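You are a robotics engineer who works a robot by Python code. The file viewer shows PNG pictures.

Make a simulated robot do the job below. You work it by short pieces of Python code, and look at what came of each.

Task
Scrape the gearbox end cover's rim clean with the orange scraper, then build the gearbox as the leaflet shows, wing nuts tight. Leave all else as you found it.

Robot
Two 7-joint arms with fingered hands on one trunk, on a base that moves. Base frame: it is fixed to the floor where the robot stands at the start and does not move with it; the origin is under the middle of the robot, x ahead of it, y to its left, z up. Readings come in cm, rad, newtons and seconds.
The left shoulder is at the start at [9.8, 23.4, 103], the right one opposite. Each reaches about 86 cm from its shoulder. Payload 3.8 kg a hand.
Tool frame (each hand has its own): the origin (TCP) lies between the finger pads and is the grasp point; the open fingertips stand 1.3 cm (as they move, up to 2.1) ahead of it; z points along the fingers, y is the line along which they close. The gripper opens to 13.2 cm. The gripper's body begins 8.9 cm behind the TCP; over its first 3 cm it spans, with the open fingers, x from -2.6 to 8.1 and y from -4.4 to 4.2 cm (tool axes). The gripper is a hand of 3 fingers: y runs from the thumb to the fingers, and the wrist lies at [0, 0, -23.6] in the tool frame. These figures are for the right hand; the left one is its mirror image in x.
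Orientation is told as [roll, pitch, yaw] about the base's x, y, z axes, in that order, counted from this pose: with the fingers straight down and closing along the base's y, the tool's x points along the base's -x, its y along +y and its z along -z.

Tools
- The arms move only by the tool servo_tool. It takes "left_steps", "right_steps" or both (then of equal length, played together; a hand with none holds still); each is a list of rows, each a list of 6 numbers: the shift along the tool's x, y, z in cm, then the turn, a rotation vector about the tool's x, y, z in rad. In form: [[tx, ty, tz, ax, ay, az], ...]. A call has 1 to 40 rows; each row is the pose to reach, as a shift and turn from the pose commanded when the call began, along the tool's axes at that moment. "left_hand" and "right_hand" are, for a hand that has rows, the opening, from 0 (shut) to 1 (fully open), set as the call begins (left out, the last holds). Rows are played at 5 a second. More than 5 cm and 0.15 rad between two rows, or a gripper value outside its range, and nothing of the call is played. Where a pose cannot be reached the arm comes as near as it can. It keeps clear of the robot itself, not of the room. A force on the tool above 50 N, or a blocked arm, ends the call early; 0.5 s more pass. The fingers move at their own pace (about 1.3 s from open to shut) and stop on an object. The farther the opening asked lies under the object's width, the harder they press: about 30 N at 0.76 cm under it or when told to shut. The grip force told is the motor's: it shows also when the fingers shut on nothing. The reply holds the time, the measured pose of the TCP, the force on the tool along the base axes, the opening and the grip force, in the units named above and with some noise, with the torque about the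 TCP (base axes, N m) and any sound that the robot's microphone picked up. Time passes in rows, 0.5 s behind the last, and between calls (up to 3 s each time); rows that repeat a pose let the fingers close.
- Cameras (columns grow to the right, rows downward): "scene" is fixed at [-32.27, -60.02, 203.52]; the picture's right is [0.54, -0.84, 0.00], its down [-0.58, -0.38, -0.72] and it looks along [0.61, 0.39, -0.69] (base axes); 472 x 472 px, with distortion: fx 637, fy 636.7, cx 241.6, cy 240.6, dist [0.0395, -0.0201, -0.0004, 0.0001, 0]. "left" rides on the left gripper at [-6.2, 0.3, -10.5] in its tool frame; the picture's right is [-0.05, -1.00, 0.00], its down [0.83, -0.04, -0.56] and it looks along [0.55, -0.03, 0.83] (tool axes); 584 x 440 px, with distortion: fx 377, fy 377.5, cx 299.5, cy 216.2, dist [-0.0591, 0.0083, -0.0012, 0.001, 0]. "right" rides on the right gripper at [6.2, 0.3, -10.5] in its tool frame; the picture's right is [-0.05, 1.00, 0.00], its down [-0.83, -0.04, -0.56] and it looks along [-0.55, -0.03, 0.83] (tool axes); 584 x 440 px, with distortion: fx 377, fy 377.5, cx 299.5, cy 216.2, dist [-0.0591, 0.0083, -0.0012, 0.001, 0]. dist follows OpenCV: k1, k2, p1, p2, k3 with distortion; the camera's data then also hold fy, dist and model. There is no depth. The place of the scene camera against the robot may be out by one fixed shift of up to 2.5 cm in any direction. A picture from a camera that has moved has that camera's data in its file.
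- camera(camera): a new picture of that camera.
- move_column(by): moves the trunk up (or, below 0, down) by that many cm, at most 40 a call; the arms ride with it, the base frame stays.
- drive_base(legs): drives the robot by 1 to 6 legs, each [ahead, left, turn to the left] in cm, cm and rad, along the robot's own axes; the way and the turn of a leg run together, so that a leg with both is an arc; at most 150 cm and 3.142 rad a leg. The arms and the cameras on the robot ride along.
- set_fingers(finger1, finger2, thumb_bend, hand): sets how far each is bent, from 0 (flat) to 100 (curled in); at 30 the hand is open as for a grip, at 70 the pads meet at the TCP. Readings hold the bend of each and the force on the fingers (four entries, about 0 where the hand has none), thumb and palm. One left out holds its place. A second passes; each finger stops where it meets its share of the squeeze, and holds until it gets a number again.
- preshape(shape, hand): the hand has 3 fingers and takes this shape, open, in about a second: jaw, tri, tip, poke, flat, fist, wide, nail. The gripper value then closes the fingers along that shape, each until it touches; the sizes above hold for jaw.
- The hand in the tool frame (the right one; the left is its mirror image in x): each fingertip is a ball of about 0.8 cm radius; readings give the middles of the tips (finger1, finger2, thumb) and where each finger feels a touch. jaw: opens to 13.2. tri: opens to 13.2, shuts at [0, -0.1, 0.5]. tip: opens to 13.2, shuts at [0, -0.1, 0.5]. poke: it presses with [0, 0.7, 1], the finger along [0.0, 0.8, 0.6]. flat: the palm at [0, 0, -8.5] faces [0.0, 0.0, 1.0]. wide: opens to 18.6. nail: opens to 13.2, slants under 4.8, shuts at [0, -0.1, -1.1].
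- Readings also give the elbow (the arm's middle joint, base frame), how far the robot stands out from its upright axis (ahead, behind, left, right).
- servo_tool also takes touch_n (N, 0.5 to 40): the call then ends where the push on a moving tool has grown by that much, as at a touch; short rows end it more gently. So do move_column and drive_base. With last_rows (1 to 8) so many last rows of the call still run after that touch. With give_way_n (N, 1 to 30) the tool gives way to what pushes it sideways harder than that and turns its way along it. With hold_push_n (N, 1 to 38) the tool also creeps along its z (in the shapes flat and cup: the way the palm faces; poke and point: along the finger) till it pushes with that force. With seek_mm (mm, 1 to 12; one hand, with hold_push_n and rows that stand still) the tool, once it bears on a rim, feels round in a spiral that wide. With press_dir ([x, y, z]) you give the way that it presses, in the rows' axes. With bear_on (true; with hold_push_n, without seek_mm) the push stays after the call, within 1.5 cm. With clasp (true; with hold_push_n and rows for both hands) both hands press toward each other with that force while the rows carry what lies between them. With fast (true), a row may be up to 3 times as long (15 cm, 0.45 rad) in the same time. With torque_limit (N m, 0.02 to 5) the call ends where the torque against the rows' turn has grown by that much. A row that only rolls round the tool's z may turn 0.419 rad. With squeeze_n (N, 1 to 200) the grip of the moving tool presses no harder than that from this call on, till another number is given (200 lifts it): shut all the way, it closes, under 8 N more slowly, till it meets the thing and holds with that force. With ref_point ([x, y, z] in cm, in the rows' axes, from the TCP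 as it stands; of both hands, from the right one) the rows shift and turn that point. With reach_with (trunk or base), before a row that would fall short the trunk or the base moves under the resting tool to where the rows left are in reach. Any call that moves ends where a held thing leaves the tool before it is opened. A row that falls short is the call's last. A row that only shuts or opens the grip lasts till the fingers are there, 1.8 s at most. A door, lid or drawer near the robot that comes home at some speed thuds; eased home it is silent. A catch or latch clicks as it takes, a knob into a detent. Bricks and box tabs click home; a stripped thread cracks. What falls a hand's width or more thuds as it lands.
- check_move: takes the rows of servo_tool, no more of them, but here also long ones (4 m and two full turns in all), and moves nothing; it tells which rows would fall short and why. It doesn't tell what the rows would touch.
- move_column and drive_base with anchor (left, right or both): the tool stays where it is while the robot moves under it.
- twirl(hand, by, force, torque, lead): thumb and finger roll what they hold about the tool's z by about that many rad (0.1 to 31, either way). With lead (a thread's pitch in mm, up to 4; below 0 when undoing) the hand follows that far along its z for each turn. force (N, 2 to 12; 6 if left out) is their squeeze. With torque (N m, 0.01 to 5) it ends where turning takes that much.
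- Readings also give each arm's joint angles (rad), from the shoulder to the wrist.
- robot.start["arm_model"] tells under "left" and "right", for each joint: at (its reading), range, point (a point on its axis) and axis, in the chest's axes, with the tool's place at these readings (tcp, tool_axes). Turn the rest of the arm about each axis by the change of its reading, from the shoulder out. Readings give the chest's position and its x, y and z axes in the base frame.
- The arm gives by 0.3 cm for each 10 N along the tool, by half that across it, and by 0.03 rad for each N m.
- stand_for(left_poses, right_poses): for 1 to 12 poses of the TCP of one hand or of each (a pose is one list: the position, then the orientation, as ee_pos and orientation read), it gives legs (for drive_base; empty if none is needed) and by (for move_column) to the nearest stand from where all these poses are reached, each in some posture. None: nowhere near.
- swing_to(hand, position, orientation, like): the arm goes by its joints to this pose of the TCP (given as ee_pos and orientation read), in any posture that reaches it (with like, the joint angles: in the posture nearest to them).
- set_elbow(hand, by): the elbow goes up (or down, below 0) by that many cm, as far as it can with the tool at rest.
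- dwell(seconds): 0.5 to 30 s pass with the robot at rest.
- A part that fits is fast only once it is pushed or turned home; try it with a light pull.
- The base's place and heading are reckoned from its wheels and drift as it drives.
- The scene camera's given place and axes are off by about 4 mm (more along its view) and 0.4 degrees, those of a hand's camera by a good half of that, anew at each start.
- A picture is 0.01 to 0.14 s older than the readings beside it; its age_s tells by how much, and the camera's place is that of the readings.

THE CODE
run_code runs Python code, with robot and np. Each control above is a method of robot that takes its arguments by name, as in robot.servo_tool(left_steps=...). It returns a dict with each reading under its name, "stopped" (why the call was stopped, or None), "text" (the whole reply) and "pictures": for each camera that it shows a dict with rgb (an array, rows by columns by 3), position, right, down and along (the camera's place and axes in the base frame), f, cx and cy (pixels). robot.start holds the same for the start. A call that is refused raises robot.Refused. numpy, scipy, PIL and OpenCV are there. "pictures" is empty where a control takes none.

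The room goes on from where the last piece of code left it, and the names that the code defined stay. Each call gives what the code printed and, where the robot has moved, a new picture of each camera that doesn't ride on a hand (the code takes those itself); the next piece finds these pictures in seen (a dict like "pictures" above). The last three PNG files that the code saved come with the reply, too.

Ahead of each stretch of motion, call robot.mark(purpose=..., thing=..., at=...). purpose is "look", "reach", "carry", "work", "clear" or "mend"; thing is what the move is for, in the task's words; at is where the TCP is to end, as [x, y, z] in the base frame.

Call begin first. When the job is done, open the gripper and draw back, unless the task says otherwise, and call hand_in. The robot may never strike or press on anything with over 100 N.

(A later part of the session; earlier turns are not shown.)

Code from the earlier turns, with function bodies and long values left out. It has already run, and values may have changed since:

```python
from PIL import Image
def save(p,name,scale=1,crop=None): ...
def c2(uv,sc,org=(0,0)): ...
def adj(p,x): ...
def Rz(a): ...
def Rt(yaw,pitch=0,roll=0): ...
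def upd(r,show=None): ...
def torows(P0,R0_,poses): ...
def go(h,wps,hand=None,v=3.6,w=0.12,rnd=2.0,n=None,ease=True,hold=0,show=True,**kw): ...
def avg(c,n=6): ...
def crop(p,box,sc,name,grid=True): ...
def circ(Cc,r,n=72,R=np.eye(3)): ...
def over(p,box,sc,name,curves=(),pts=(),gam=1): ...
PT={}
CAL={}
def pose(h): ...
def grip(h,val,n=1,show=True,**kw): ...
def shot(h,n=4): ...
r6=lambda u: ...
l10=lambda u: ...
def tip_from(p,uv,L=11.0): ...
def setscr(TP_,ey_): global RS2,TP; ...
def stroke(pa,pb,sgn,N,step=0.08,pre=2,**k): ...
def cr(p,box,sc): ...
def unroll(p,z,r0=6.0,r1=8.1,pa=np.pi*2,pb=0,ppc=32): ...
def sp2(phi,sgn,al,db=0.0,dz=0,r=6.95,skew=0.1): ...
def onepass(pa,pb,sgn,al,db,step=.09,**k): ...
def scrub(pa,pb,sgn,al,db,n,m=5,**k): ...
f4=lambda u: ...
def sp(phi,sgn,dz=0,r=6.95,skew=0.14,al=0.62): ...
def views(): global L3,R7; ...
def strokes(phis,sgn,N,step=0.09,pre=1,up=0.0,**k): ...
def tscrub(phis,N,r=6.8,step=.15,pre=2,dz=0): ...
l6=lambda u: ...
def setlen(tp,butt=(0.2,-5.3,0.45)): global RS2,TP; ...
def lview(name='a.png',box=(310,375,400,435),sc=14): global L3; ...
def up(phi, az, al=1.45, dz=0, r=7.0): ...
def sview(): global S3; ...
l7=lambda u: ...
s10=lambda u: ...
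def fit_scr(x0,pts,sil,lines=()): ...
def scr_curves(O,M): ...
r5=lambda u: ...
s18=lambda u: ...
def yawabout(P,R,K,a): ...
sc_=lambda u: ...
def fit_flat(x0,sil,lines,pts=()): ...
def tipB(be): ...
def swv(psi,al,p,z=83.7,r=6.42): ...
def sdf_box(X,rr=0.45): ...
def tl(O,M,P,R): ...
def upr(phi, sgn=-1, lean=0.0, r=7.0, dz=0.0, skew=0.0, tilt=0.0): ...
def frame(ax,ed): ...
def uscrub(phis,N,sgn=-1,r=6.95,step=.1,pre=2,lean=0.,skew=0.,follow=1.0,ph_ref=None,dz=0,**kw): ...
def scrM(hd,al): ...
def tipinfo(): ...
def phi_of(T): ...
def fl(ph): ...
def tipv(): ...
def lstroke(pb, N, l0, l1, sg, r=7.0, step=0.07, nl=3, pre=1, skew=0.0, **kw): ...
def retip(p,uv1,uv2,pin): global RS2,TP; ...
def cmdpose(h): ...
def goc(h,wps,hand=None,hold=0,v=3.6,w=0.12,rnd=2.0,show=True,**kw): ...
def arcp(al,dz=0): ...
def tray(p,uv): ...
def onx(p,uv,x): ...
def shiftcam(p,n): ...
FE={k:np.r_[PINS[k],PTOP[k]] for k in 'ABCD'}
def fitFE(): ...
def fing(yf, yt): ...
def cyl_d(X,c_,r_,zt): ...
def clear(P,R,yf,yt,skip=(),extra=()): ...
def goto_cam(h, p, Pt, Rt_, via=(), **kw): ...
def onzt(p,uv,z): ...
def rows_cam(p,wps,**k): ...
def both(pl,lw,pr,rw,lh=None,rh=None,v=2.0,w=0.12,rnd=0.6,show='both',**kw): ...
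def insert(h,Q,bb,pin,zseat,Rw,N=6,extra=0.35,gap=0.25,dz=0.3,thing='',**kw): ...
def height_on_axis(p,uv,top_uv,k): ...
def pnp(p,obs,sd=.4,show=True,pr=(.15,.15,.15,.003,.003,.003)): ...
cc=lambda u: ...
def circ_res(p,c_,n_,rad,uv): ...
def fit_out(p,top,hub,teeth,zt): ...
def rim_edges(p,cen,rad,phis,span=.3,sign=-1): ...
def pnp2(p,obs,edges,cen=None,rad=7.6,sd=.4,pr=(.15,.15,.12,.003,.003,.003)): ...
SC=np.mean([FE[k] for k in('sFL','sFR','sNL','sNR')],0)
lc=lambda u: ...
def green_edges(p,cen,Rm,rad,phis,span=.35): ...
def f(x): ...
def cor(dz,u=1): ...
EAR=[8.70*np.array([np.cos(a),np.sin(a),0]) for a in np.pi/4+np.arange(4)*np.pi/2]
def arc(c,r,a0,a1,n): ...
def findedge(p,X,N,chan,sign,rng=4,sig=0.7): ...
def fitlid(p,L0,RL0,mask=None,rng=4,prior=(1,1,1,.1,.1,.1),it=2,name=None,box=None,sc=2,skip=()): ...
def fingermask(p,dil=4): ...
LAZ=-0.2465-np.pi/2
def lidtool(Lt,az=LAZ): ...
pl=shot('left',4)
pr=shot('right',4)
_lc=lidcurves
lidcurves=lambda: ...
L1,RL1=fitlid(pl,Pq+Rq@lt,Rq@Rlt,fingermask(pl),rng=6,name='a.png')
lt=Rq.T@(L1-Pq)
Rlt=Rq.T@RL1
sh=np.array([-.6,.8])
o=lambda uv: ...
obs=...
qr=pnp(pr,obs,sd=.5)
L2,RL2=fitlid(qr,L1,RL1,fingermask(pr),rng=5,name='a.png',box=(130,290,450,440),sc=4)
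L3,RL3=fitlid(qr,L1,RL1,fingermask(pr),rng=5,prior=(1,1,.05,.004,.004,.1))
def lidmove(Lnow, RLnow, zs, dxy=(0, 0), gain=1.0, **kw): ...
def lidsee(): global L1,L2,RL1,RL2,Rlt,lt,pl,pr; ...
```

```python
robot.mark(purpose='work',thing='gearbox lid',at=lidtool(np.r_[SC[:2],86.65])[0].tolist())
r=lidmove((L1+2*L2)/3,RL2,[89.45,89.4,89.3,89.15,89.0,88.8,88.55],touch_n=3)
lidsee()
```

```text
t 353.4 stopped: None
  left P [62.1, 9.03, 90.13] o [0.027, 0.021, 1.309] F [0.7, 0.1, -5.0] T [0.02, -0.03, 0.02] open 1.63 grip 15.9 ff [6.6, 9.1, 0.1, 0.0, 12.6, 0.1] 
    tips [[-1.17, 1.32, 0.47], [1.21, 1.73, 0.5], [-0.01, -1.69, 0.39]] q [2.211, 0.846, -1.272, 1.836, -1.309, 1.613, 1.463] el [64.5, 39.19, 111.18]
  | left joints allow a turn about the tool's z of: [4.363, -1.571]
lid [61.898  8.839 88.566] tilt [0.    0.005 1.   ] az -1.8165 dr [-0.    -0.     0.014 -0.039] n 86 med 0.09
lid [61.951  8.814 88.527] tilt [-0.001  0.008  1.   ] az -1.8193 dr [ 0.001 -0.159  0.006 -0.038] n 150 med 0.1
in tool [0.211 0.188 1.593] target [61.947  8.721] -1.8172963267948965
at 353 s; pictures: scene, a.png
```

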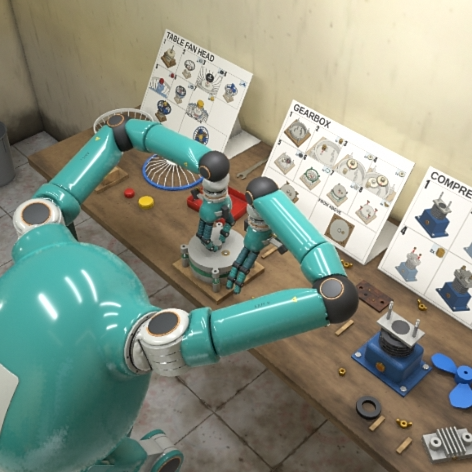

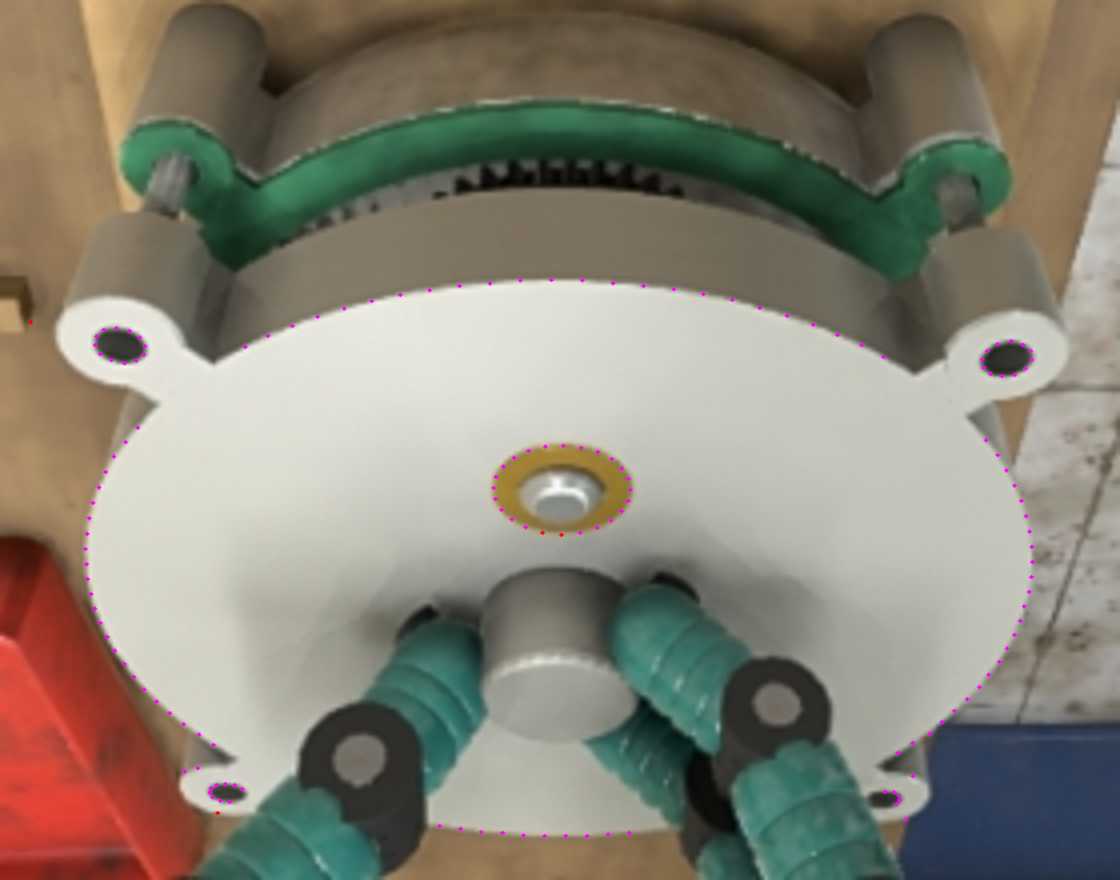

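```python
P,R=pose('left')
rows=torows(P,R,[(P+np.array([0,-.04,-d]),R) for d in (0.35,0.75,1.15,1.5,1.75,1.9,2.05,2.2)])
r=upd(robot.servo_tool(left_steps=rows,touch_n=7),'left');print([l for l in r['text'].split('\n') if 'sound' in l.lower() or 'hear' in l.lower()])
lidsee()
```

```text
t 355.2 stopped: stopped in row 6 (left hand): the force on the tool changed by as much as was asked; the commanded pose now lies on the row's line, as far along as the tool got
  left P [61.82, 8.58, 89.41] o [0.024, 0.029, 1.306] F [-7.3, -6.8, 21.7] T [-0.38, 0.34, 0.09] open 0.92 grip 16.0 ff [0.0, 0.0, 0.0, 0.0, 0.0, 0.0] 
    tips [[-1.13, 0.16, 0.0], [1.18, 0.92, 0.33], [0.01, -0.1, -0.31]] q [2.197, 0.841, -1.274, 1.845, -1.323, 1.595, 1.47] el [64.8, 39.14, 110.83]
  | left joints allow a turn about the tool's z of: [4.363, -1.571]
  | stopped in row 6 (left hand): the force on the tool changed by as much as was asked; the commanded pose now lies on the row's line, as far along as the tool got
[]
lid [61.683  9.104 87.254] tilt [-0.033 -0.027  0.999] az -1.8183 dr [-0.  0.  0.  0.] n 24 med 0.08
lid [62.08   9.263 86.917] tilt [-0.016 -0.072  0.997] az -1.7957 dr [-0.    -0.043 -0.006  0.024] n 70 med 0.38
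in tool [-0.644  0.242  2.185] target [61.947  8.721] -1.8172963267948965
at 356 s; pictures: scene, a.png
```

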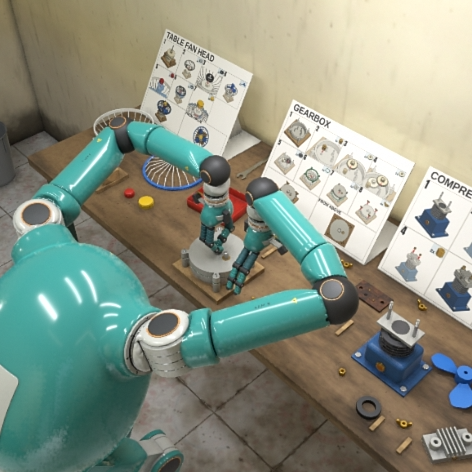

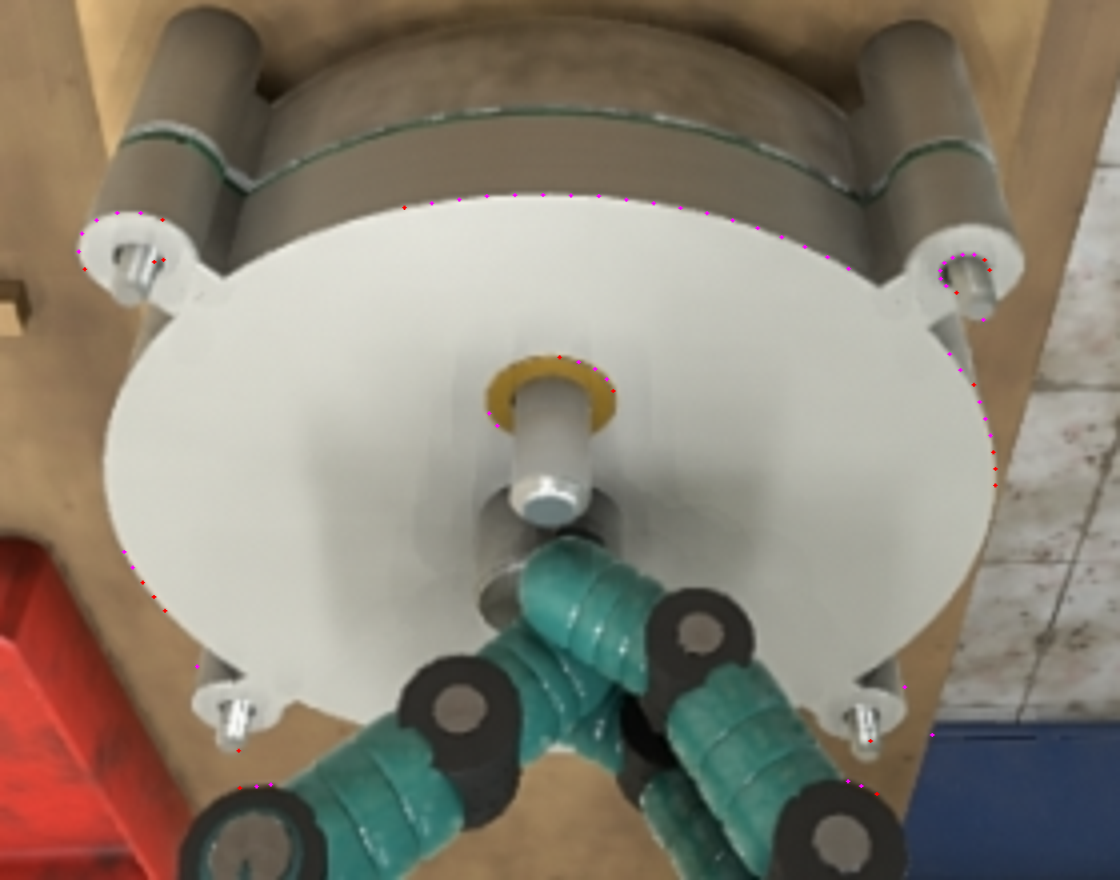

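```python
print(r['text'])
P,R=cmdpose('left')
robot.mark(purpose='clear',thing='gearbox lid',at=[66.8,29,94])
goc('left',[(P+[0,0,4.5],R),(np.array([64,17,95]),Rt(1.32)),(np.array([66.8,29,94]),Rt(1.32))],hand=0.45,v=3.0,rnd=1.2,squeeze_n=200)
pl=shot('left',4);pr=shot('right',4)
over(pl,(170,200,450,440),4,'a.png',curves=[circ(FE[k],.28) for k in('sFR','sNR','sFL','sNL')]+[circ(np.r_[SC[:2],86.65],7.6)])
over(pr,(160,170,430,440),4,'b.png',curves=[circ(FE[k],.28) for k in('sFR','sNR','sFL','sNL')]+[circ(np.r_[SC[:2],86.65],7.6)],pts=[PT['brdFR'],PT['brdNR']])
```

```text
time: 355.2
left_ee_pos: [61.82, 8.58, 89.41]
left_orientation: [0.024, 0.029, 1.306]
left_contact_force: [-7.3, -6.8, 21.7]
left_torque: [-0.38, 0.34, 0.09]
left_opening: 0.92
left_finger_force: 16.0
left_shape: jaw
left_bend: [74.0, 70.0, 73.0]
left_finger forces: [0.0, 0.0, 0.0, 0.0, 0.0, 0.0]
left_fingertips: [[-1.13, 0.16, 0.0], [1.18, 0.92, 0.33], [0.01, -0.1, -0.31]]
left_joint angles: [2.197, 0.841, -1.274, 1.845, -1.323, 1.595, 1.47]
left_elbow: [64.8, 39.14, 110.83]
right_ee_pos: [57.73, -6.4, 92.4]
right_orientation: [0.004, -0.005, 1.402]
right_contact_force: [1.8, 0.4, -0.5]
right_torque: [-0.01, 0.03, -0.04]
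right_opening: 17.2
right_finger_force: 0.0
right_shape: wide
right_bend: [12.0, 11.0, 0.0]
right_finger forces: [0.0, 0.0, 0.1, 0.0, 0.0, 0.1]
right_fingertips: [[1.17, 9.29, -0.67], [-1.22, 9.4, -0.62], [-0.03, -9.43, -0.9]]
right_joint angles: [2.157, 1.213, -1.201, 2.039, 1.887, -1.672, -1.861]
right_elbow: [42.42, -31.84, 111.89]
left joints allow a turn about the tool's z of: [4.363, -1.571]
trunk travel left (down, up): [-33.4, 14.8]
robot x, y, heading: [18.18, 17.42, -0.232]
stands out: [54.5, 28.2, 37.0, 48.6]
chest position: [22.86, 16.15, 103.29]
chest axes: [[0.8412, -0.1966, -0.5037], [0.228, 0.9737, 0.0007], [0.4902, -0.1154, 0.8639]]
stopped in row 6 (left hand): the force on the tool changed by as much as was asked; the commanded pose now lies on the row's line, as far along as the tool got
t 358.3 stopped: None
  left P [66.86, 29.09, 93.79] o [0.011, 0.006, 1.328] F [-0.4, -0.5, -0.1] T [-0.06, -0.03, 0.06] open 5.96 grip 0.1 ff [0.1, 0.1, 0.1, 0.0, 0.0, 0.0] 
    tips [[-1.23, 3.79, 0.49], [1.19, 3.71, 0.63], [-0.01, -3.85, 0.41]] q [2.117, 1.449, -1.168, 2.033, -1.216, 1.717, 1.101] el [57.51, 56.96, 112.05]
  | left joints allow a turn about the tool's z of: [4.189, -1.92]
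at 358 s; pictures: scene, a.png, b.png
```

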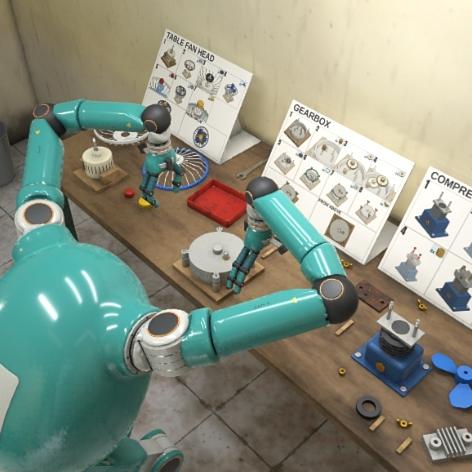

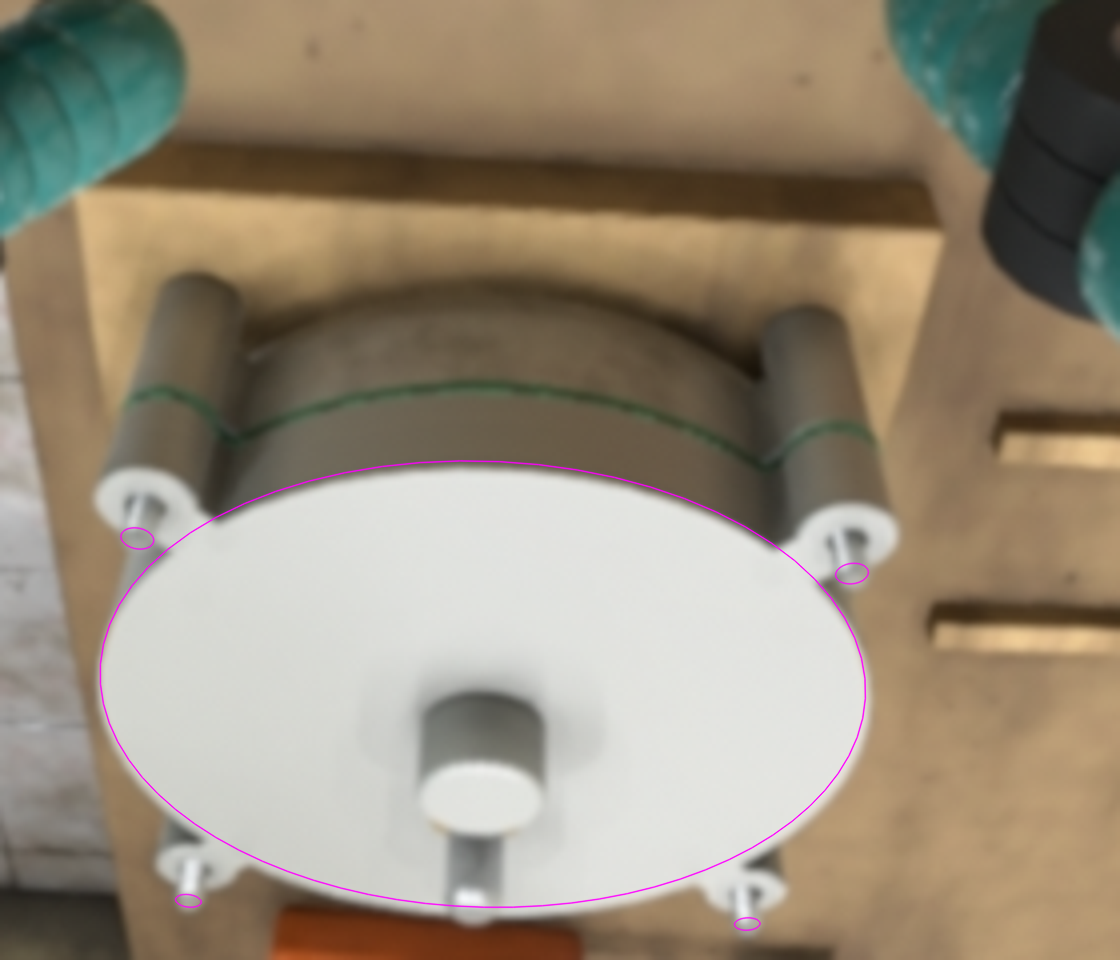

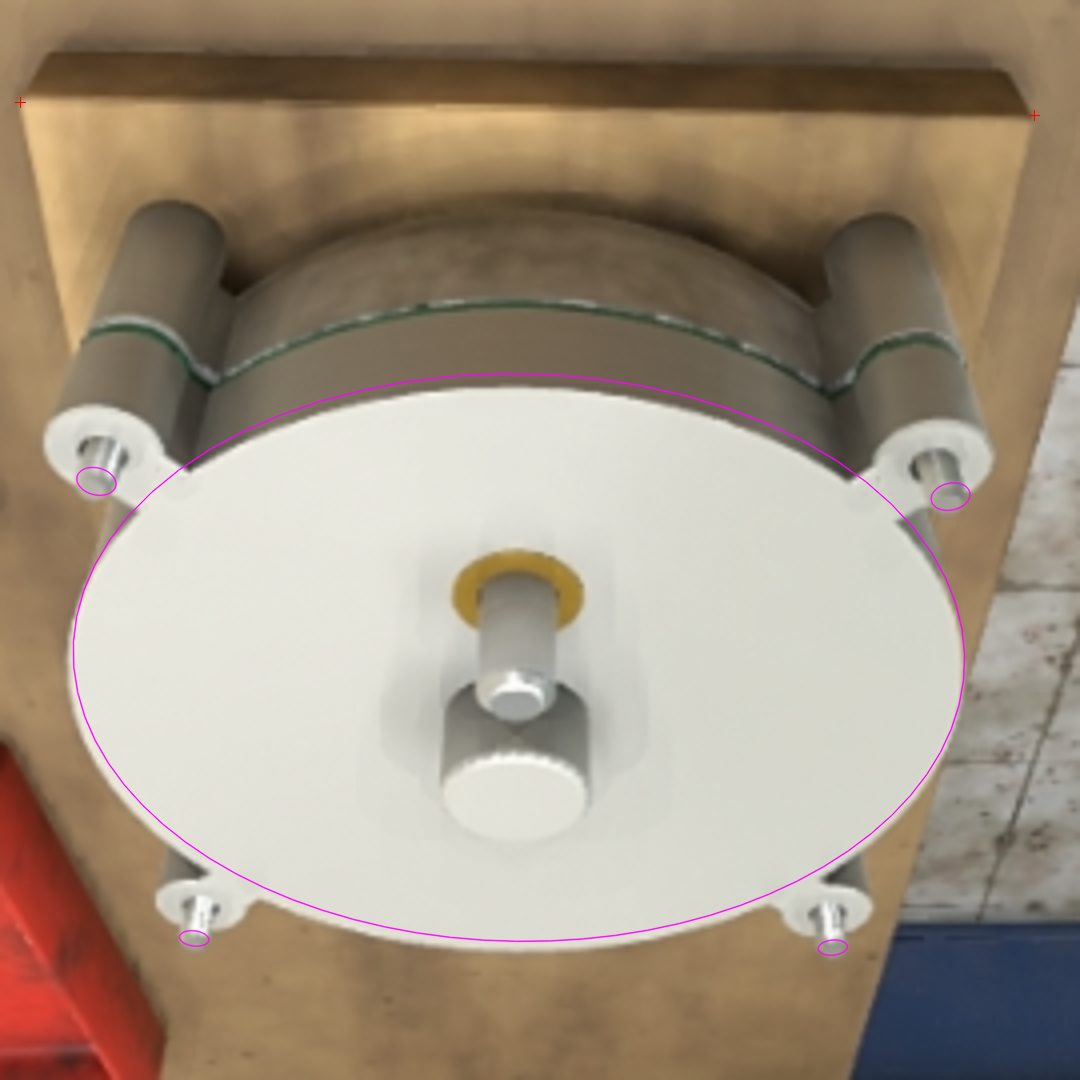

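```python
lidcurves=lambda: _lc(rear=1.03,rb=1.04)
crop(pr,(165,235,290,300),10,'a.png');crop(pl,(270,280,400,350),10,'b.png')
obs={'sFR':c2((97,481),4,(160,170)),'sNR':c2((950,494),4,(160,170)),'brdFR':c2((20,99),4,(160,170)),'brdNR':c2((1033,116),4,(160,170)),
 'sFL':c2((196,939),4,(160,170)),'sNL':c2((833,949),4,(160,170))}
qr=pnp(pr,obs,sd=.5)
L2,RL2=fitlid(qr,np.r_[SC[:2],86.8],Rz(LAZ),None,rng=3,skip=('eh',))
obs={'sNL':c2((137,538),4,(170,200)),'sFL':c2((852,573),4,(170,200)),'sNR':c2((189,901),4,(170,200)),'sFR':c2((747,924),4,(170,200))}
ql=pnp(pl,obs,sd=.5)
L1,RL1=fitlid(ql,np.r_[SC[:2],86.8],Rz(LAZ),None,rng=3,skip=('eh','bush'))
```

```text
pnp [ 0.005  0.015  0.025 -0.002  0.001 -0.   ] res px [-0.2 -0.1  0.1  0.3  0.2  0.7  0.3 -0.3 -0.5 -0.1 -0.  -0.4]
lid [62.041  8.871 86.771] tilt [-0.001  0.005  1.   ] az -1.8141 dr [ 0.03  -0.093  0.    -0.005] n 161 med 0.08
pnp [-0.002 -0.003  0.003  0.    -0.    -0.   ] res px [ 0.1  0.1 -0.   0.  -0.2 -0.1  0.1 -0. ]
lid [61.979  8.765 86.866] tilt [0.001 0.004 1.   ] az -1.8175 dr [ 0.002 -0.13   0.     0.   ] n 149 med 0.16
at 358 s; pictures: a.png, b.png
```

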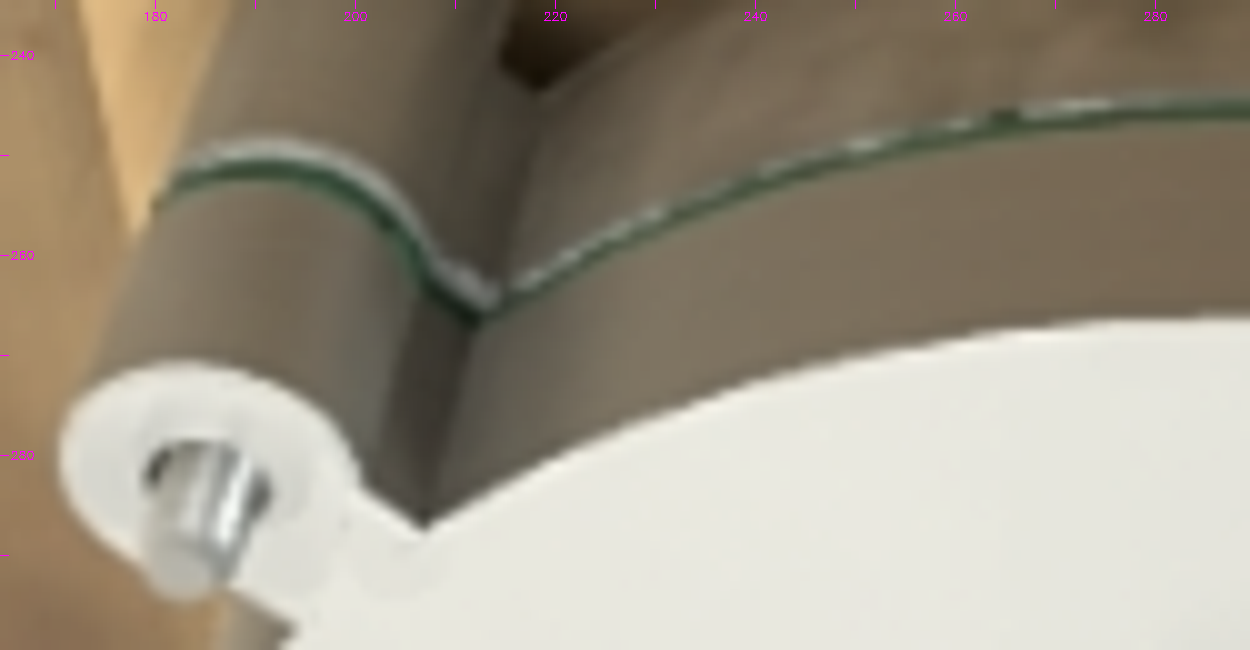

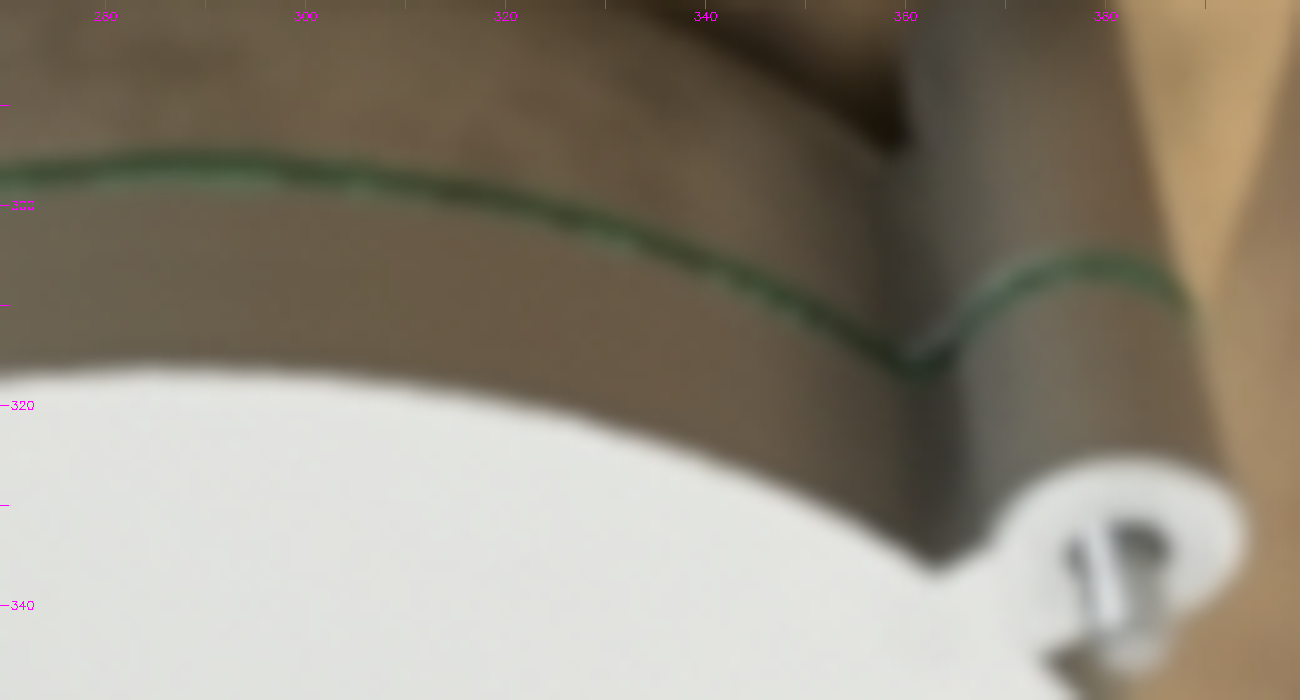

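```python
def po(P,y): return [float(a) for a in list(P)+[0,0,y]]
W={k:PT[k] for k in('W1','W2','W3','W4')}
for k in W:
    for y in (1.0,-0.5):
        print(k,y,end=' ');r=robot.check_move(right_steps=torows(*pose('right'),[(np.r_[W[k][:2],92],Rt(y)),(np.r_[W[k][:2],81.3],Rt(y))]));print(r['text'].split('\n')[0][:400])
for k in('sFL','sNL','sFR','sNR'):
    print(k,end=' ');r=robot.check_move(right_steps=torows(*pose('right'),[(np.r_[FE[k][:2],88.5],Rt(y)) for y in (2.0,2.3,2.6,2.9)]));print(r['text'].split('\n')[0][:300])
    r=robot.check_move(right_steps=torows(*pose('right'),[(np.r_[FE[k][:2],88.5],Rt(y)) for y in (0,-2.0,-3.2,-3.5,-3.8)]));print(r['text'].split('\n')[0][:300])
print(robot.stand_for(right_poses=[po(np.r_[W[k][:2],81.3],0) for k in W]+[po(np.r_[FE[k][:2],89],0) for k in('sFL','sNL','sFR','sNR')])['text'])
print(robot.stand_for(right_poses=[po(np.r_[W[k][:2],81.3],0) for k in('W2','W3')]+[po(np.r_[FE[k][:2],89],0) for k in('sNL','sFR','sNR')])['text'])
ps=adj(avg('scene',8),CAL['scene']); crop(ps,(290,240,472,472),5,'c.png')
```

```text
W1 1.0 every row is in reach
W1 -0.5 every row is in reach
W2 1.0 every row is in reach
W2 -0.5 every row is in reach
W3 1.0 right hand would fall short: row 1, 2 (row 1: joint 7 at its end (1 is at the shoulder); short by 4.9 cm and 0.052 rad; no clear posture reaches the last pose from here; it does with the base 10.0 cm ahead and 0.0 to the left; it does with the tool turned by [-0.279, -0.436, 0.0] rad about the base axes; with reach_with the robot looks for a place from which the rows are in reach)
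W3 -0.5 right hand would fall short: row 1, 2 (row 1: the arm is stretched; short by 4.9 cm and 0.227 rad; no clear posture reaches the last pose from here; it does with the base 10.0 cm ahead and 0.0 to the left; it does with the tool turned by [-0.244, -0.454, 0.0] rad about the base axes; with reach_with the robot looks for a place from which the rows are in reach)
W4 1.0 every row is in reach
W4 -0.5 every row is in reach
sFL right hand would fall short: row 4 (row 4: joint 7 at its end (1 is at the shoulder); short by 0.0 cm and 0.332 rad; another posture of the arm reaches the last pose; with reach_with the robot looks for a place from which the rows are in reach)
right hand would fall short: row 2, 3, 4, 5 (row 2: joint 7 at its end (1 is at the shoulder); short by 0.0 cm and 1.71 rad; another posture of the arm reaches the last pose; with reach_with the robot looks for a place from which the rows are in reach)
sNL every row is in reach
right hand would fall short: row 2, 3 (row 2: joint 7 at its end (1 is at the shoulder); short by 0.1 cm and 1.292 rad; another posture of the arm reaches the last pose; with reach_with the robot looks for a place from which the rows are in reach)
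sFR right hand would fall short: row 3, 4 (row 3: joint 7 at its end (1 is at the shoulder); short by 0.1 cm and 0.052 rad; another posture of the arm reaches the last pose; with reach_with the robot looks for a place from which the rows are in reach)
right hand would fall short: row 2, 3, 4, 5 (row 2: joint 7 at its end (1 is at the shoulder); short by 0.0 cm and 1.745 rad; another posture of the arm reaches the last pose; with reach_with the robot looks for a place from which the rows are in reach)
sNR every row is in reach
right hand would fall short: row 2, 3 (row 2: joint 6, 7 at its end (1 is at the shoulder); short by 0.0 cm and 1.309 rad; another posture of the arm reaches the last pose; with reach_with the robot looks for a place from which the rows are in reach)
legs: [[15.0, 0.0, 0.0]]
by: 0.0
legs: [[15.0, -15.0, 0.0]]
by: 0.0
at 358 s; pictures: scene, c.png
```

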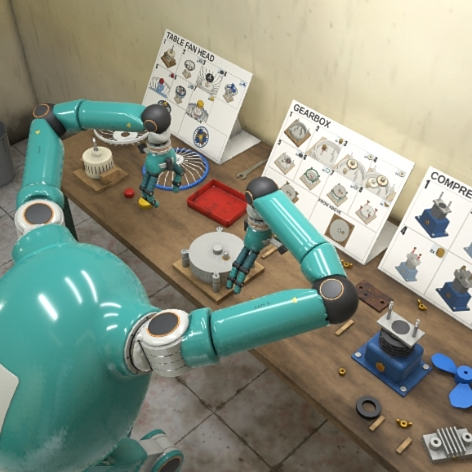

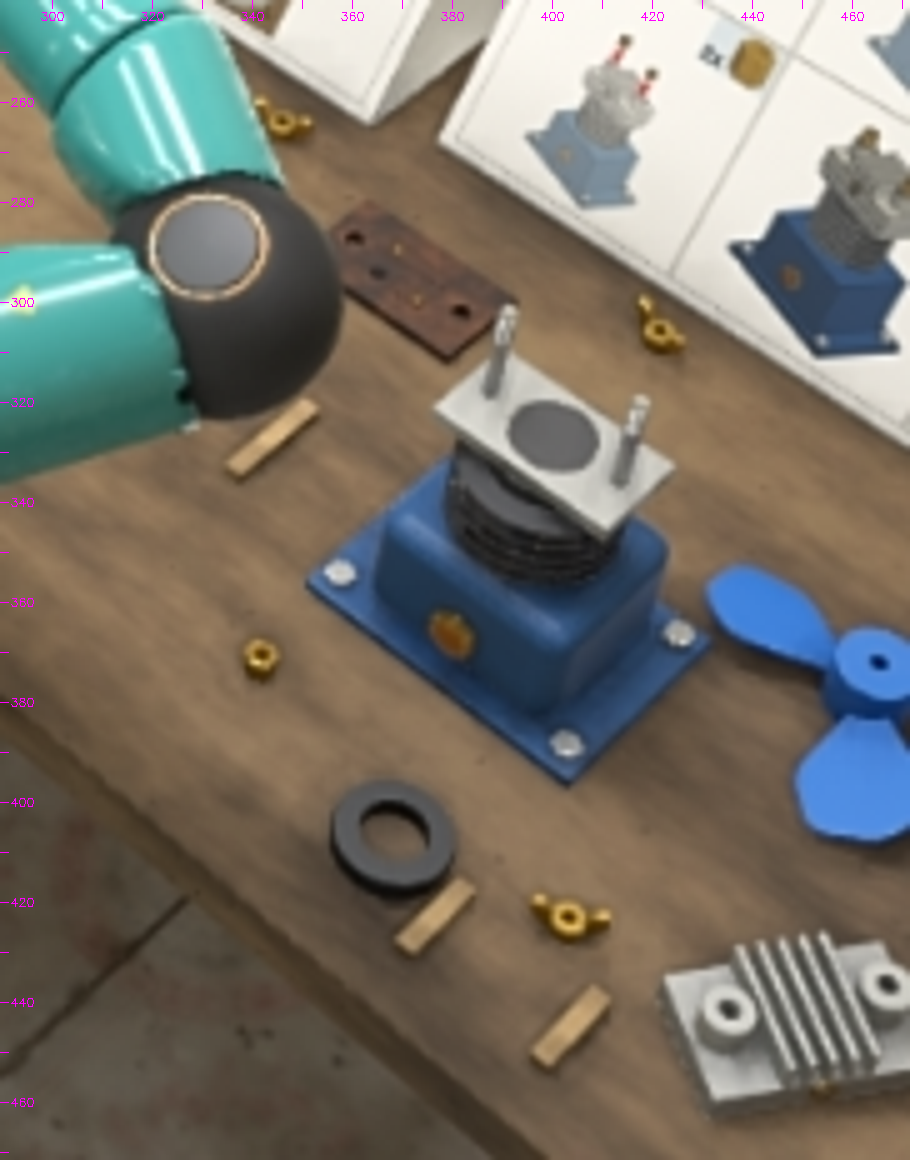

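```python
a_=PT['W1b']-PT['W1a'];yw=np.arctan2(a_[1],a_[0]);print(yw)
NY=0.25
Rp=Rt(yw);Pp=np.r_[PT['W1'][:2],81.35]-Rp@np.array([0,NY,0])
robot.mark(purpose='reach',thing='wing nut',at=Pp.tolist())
upd(robot.preshape(shape='jaw',hand='right'))
go('right',[(Pp+[0,0,5],Rt(yw-.05)),(Pp+[0,0,1.8],Rp)],hand=0.2,v=2.4,rnd=1.0,hold=1,squeeze_n=8)
pr=shot('right',4);print(pr['toolc'][0],Pp)
def nutcurves(C,az,R=None):
    # C: centre of the nut's underside
    Rn=Rz(az) if R is None else R;cv=[circ(C+Rn@[0,0,.85],.7,R=Rn),circ(C+Rn@[0,0,.85],.3,R=Rn)]
    for s in(1,-1): cv.append(np.array([C+Rn@[s*x,y,1.63] for x,y in((1.1,.18),(1.57,.18),(1.57,-.18),(1.1,-.18),(1.1,.18))]))
    return cv
over(pr,(230,110,370,250),7,'a.png',curves=nutcurves(np.r_[PT['W1'][:2],80],yw))
pl=shot('left',2);save(pl,'l.png',2)
```

```text
1.8422365838623274
t 361.2 stopped: None
  right P [57.98, -6.13, 83.19] o [0.002, 0.002, 1.841] F [-0.4, -0.2, 0.5] T [-0.02, 0.02, -0.02] open 3.18 grip 1.5 ff [0.1, 0.0, 0.1, 0.1, 0.1, 0.0] 
    tips [[1.12, 2.17, 0.51], [-1.2, 2.12, 0.5], [-0.03, -2.95, 0.38]] q [1.957, 1.171, -1.248, 2.105, 1.674, -1.553, -2.258] el [43.06, -32.1, 107.07]
  | right joints allow a turn about the tool's z of: [5.236, -0.698]
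[57.978 -6.253 83.313] [58.004 -6.188 81.35 ]
at 361 s; pictures: scene, a.png, l.png
```

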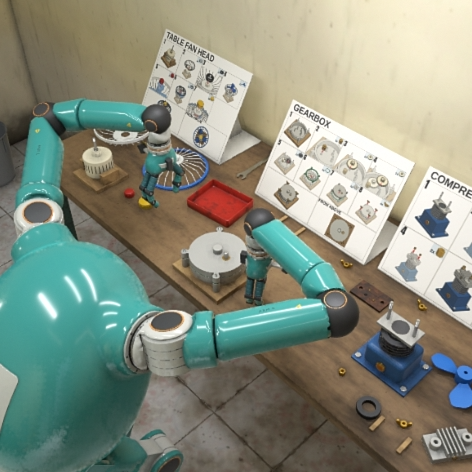

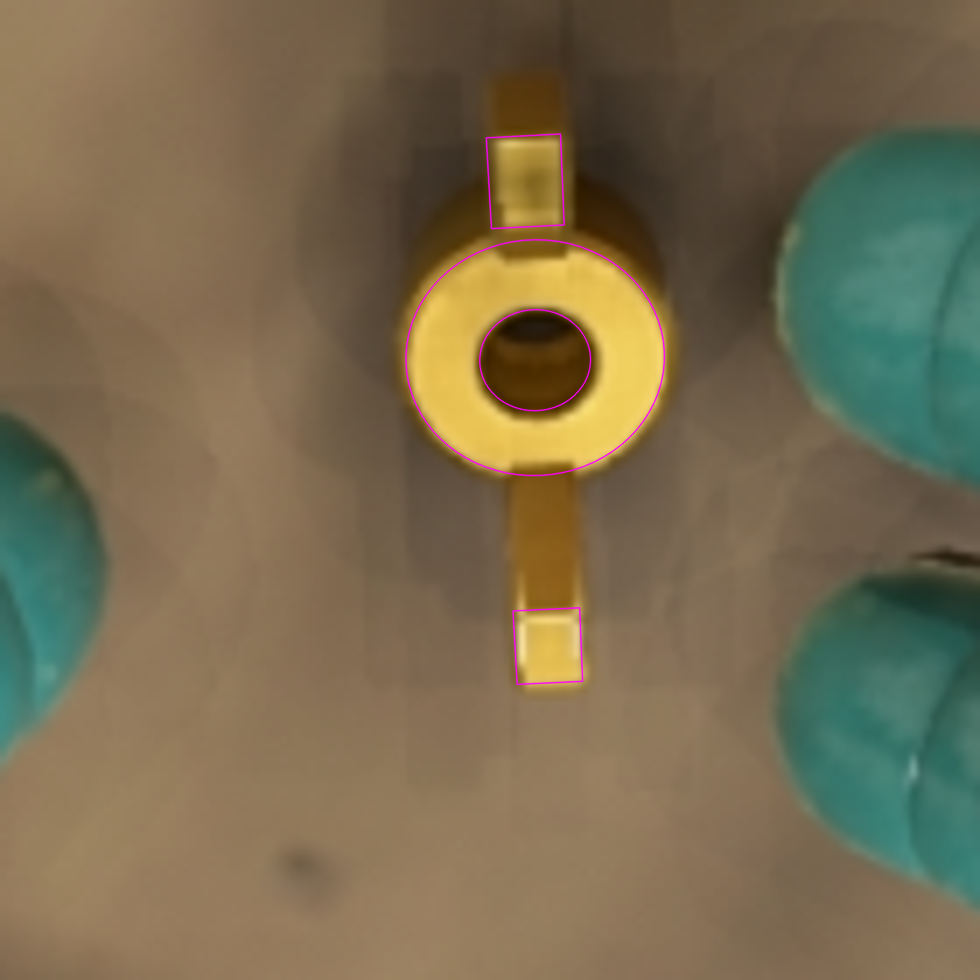

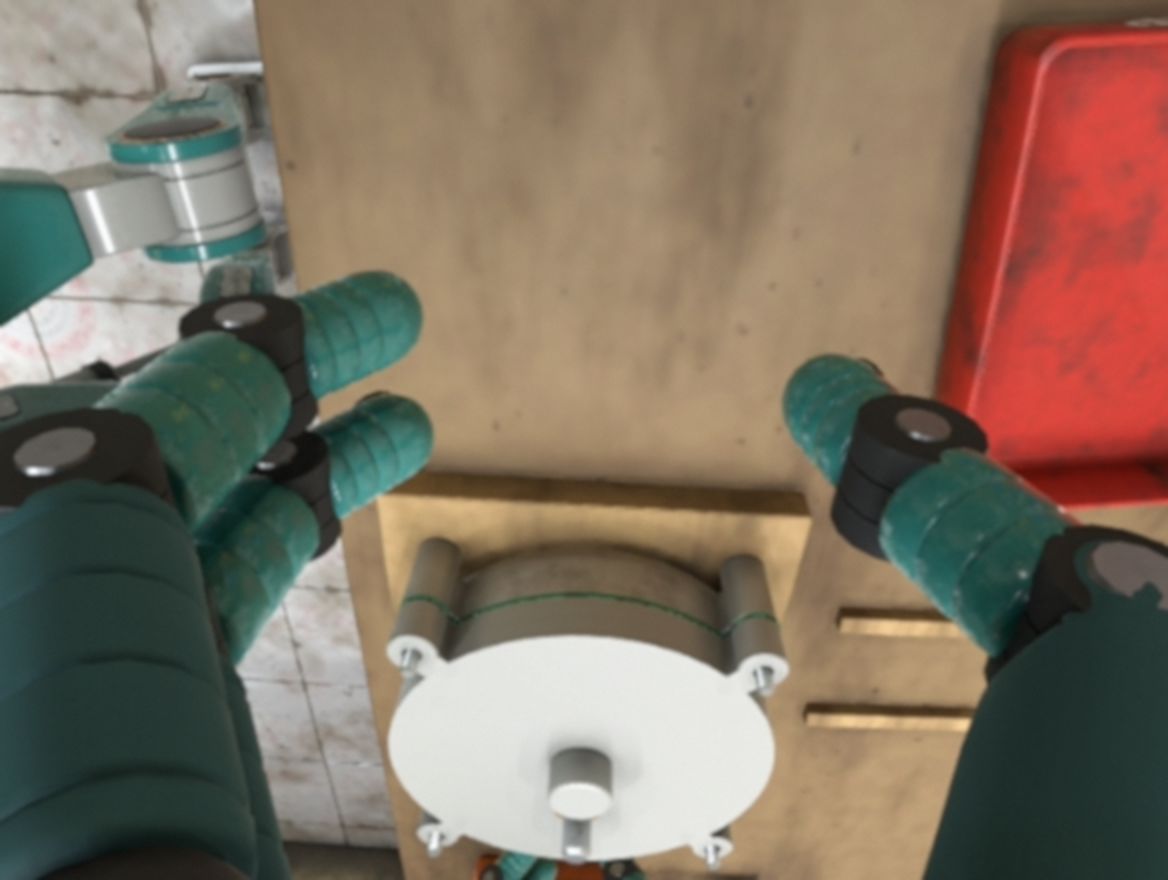

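```python
Pp=np.r_[PT['W1'][:2],81.3]-Rp@np.array([0,NY,0])
robot.mark(purpose='reach',thing='wing nut',at=Pp.tolist())
goto_cam('right',pr,Pp,Rp,v=0.9,touch_n=2.5)
grip('right',0.0,n=3,squeeze_n=8)
pr=shot('right',4);print(pr['toolc'][0],Pp)
over(pr,(230,130,370,270),7,'a.png',curves=nutcurves(np.r_[PT['W1'][:2],80],yw))
```

```text
t 362.9 stopped: stopped in row 5 (right hand): the force on the tool changed by as much as was asked; the commanded pose now lies on the row's line, as far along as the tool got
  right P [58.13, -6.1, 81.46] o [0.0, 0.002, 1.841] F [0.6, 0.3, 1.0] T [0.0, -0.03, 0.03] open 2.62 grip 0.1 ff [0.0, 0.0, 0.0, 0.0, 0.3, 0.0] 
    tips [[1.12, 2.17, 0.51], [-1.2, 2.12, 0.5], [0.01, -2.28, 0.44]] q [1.922, 1.159, -1.264, 2.103, 1.628, -1.529, -2.258] el [43.42, -32.07, 106.27]
  | right joints allow a turn about the tool's z of: [5.236, -0.698]
  | stopped in row 5 (right hand): the force on the tool changed by as much as was asked; the commanded pose now lies on the row's line, as far along as the tool got
t 364.6 stopped: None
  right P [58.12, -6.11, 81.46] o [0.002, 0.002, 1.841] F [0.7, 0.8, 0.9] T [0.01, -0.01, 0.06] open 0.54 grip 7.8 ff [4.2, 4.1, 0.0, 0.0, 8.3, 0.1] 
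    tips [[1.16, 1.03, 0.5], [-1.23, 1.08, 0.54], [-0.03, -1.19, 0.34]] q [1.92, 1.159, -1.264, 2.103, 1.628, -1.529, -2.258] el [43.42, -32.07, 106.27]
  | right joints allow a turn about the tool's z of: [5.236, -0.698]
[58.114 -6.217 81.483] [58.004 -6.188 81.3  ]
at 365 s; pictures: scene, a.png
```

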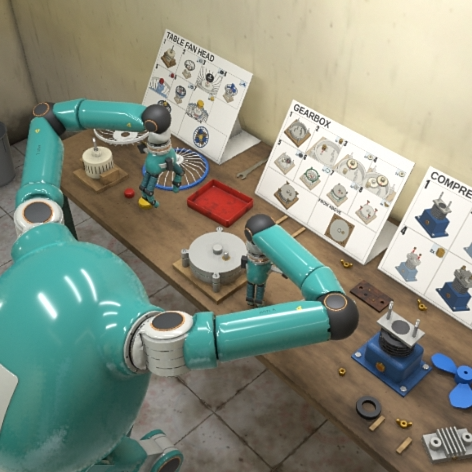

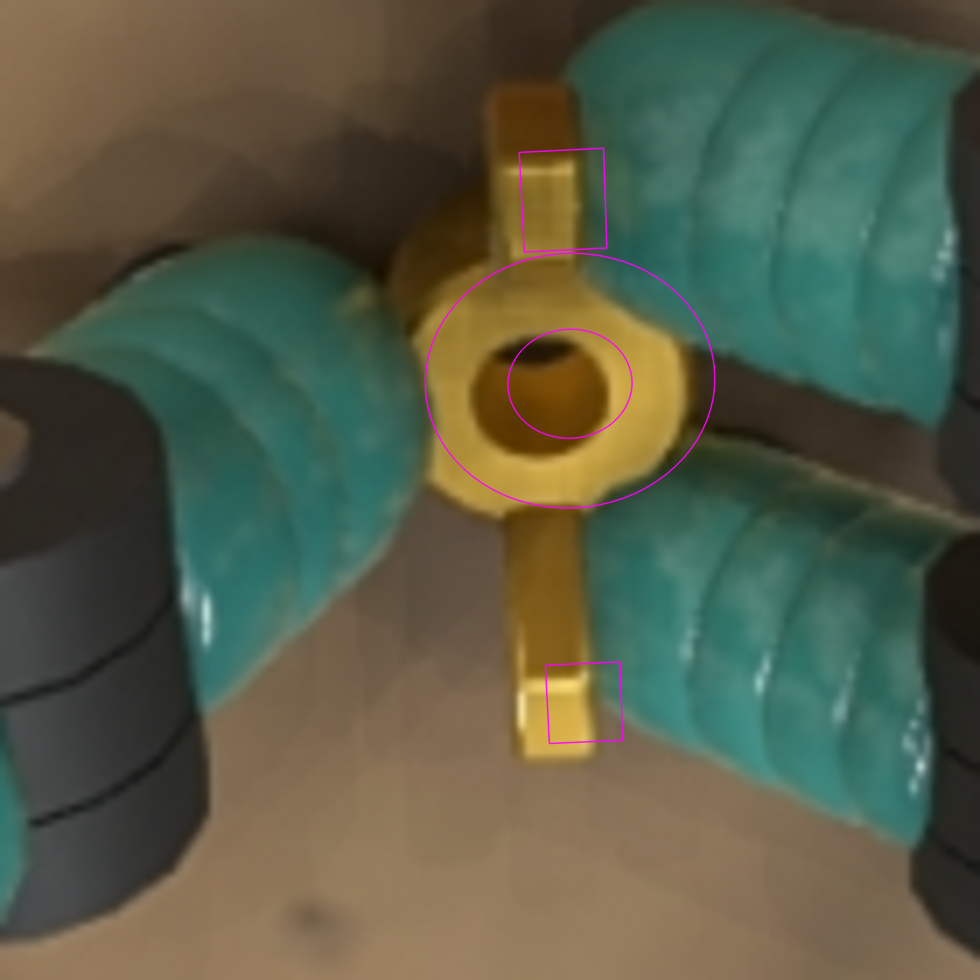

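```python
P,R=pose('right');Rs=Rt(2.45);Ps=np.r_[FE['sFL'][:2],91.2]-Rs@np.array([0,.15,0])
robot.mark(purpose='carry',thing='wing nut',at=(Ps-[0,0,2.2]).tolist())
go('right',[(P+[0,0,1.0],R)],v=0.8,ease=False,show=False) if False else None
go('right',[(P+[0.3,0,6],R),(np.array([62,-2,92]),Rt(2.0)),(Ps+[-.5,-1.5,0.8],Rs),(Ps,Rs)],v=2.8,rnd=1.5,hold=1)
pr=shot('right',4);print(pr['toolc'][0],Ps)
save(pr,'r.png',2);crop(pr,(230,110,370,270),6,'a.png')
pl=shot('left',4);crop(pl,(330,270,470,410),7,'b.png')
```

```text
t 367.6 stopped: None
  right P [69.5, 13.4, 91.29] o [0.0, 0.0, 2.453] F [-0.1, 1.1, 0.8] T [-0.02, -0.03, -0.03] open 0.54 grip 7.8 ff [4.3, 3.9, 0.0, 0.0, 7.8, 0.1] 
    tips [[1.16, 1.03, 0.5], [-1.23, 1.08, 0.54], [-0.03, -1.19, 0.34]] q [2.236, 0.485, -1.227, 1.321, 1.703, -1.714, -2.908] el [53.78, -11.82, 110.26]
  | right joints allow a turn about the tool's z of: [6.283, 0.0]
[69.49  13.342 91.306] [69.518 13.3   91.2  ]
at 368 s; pictures: scene, r.png, a.png, b.png
```

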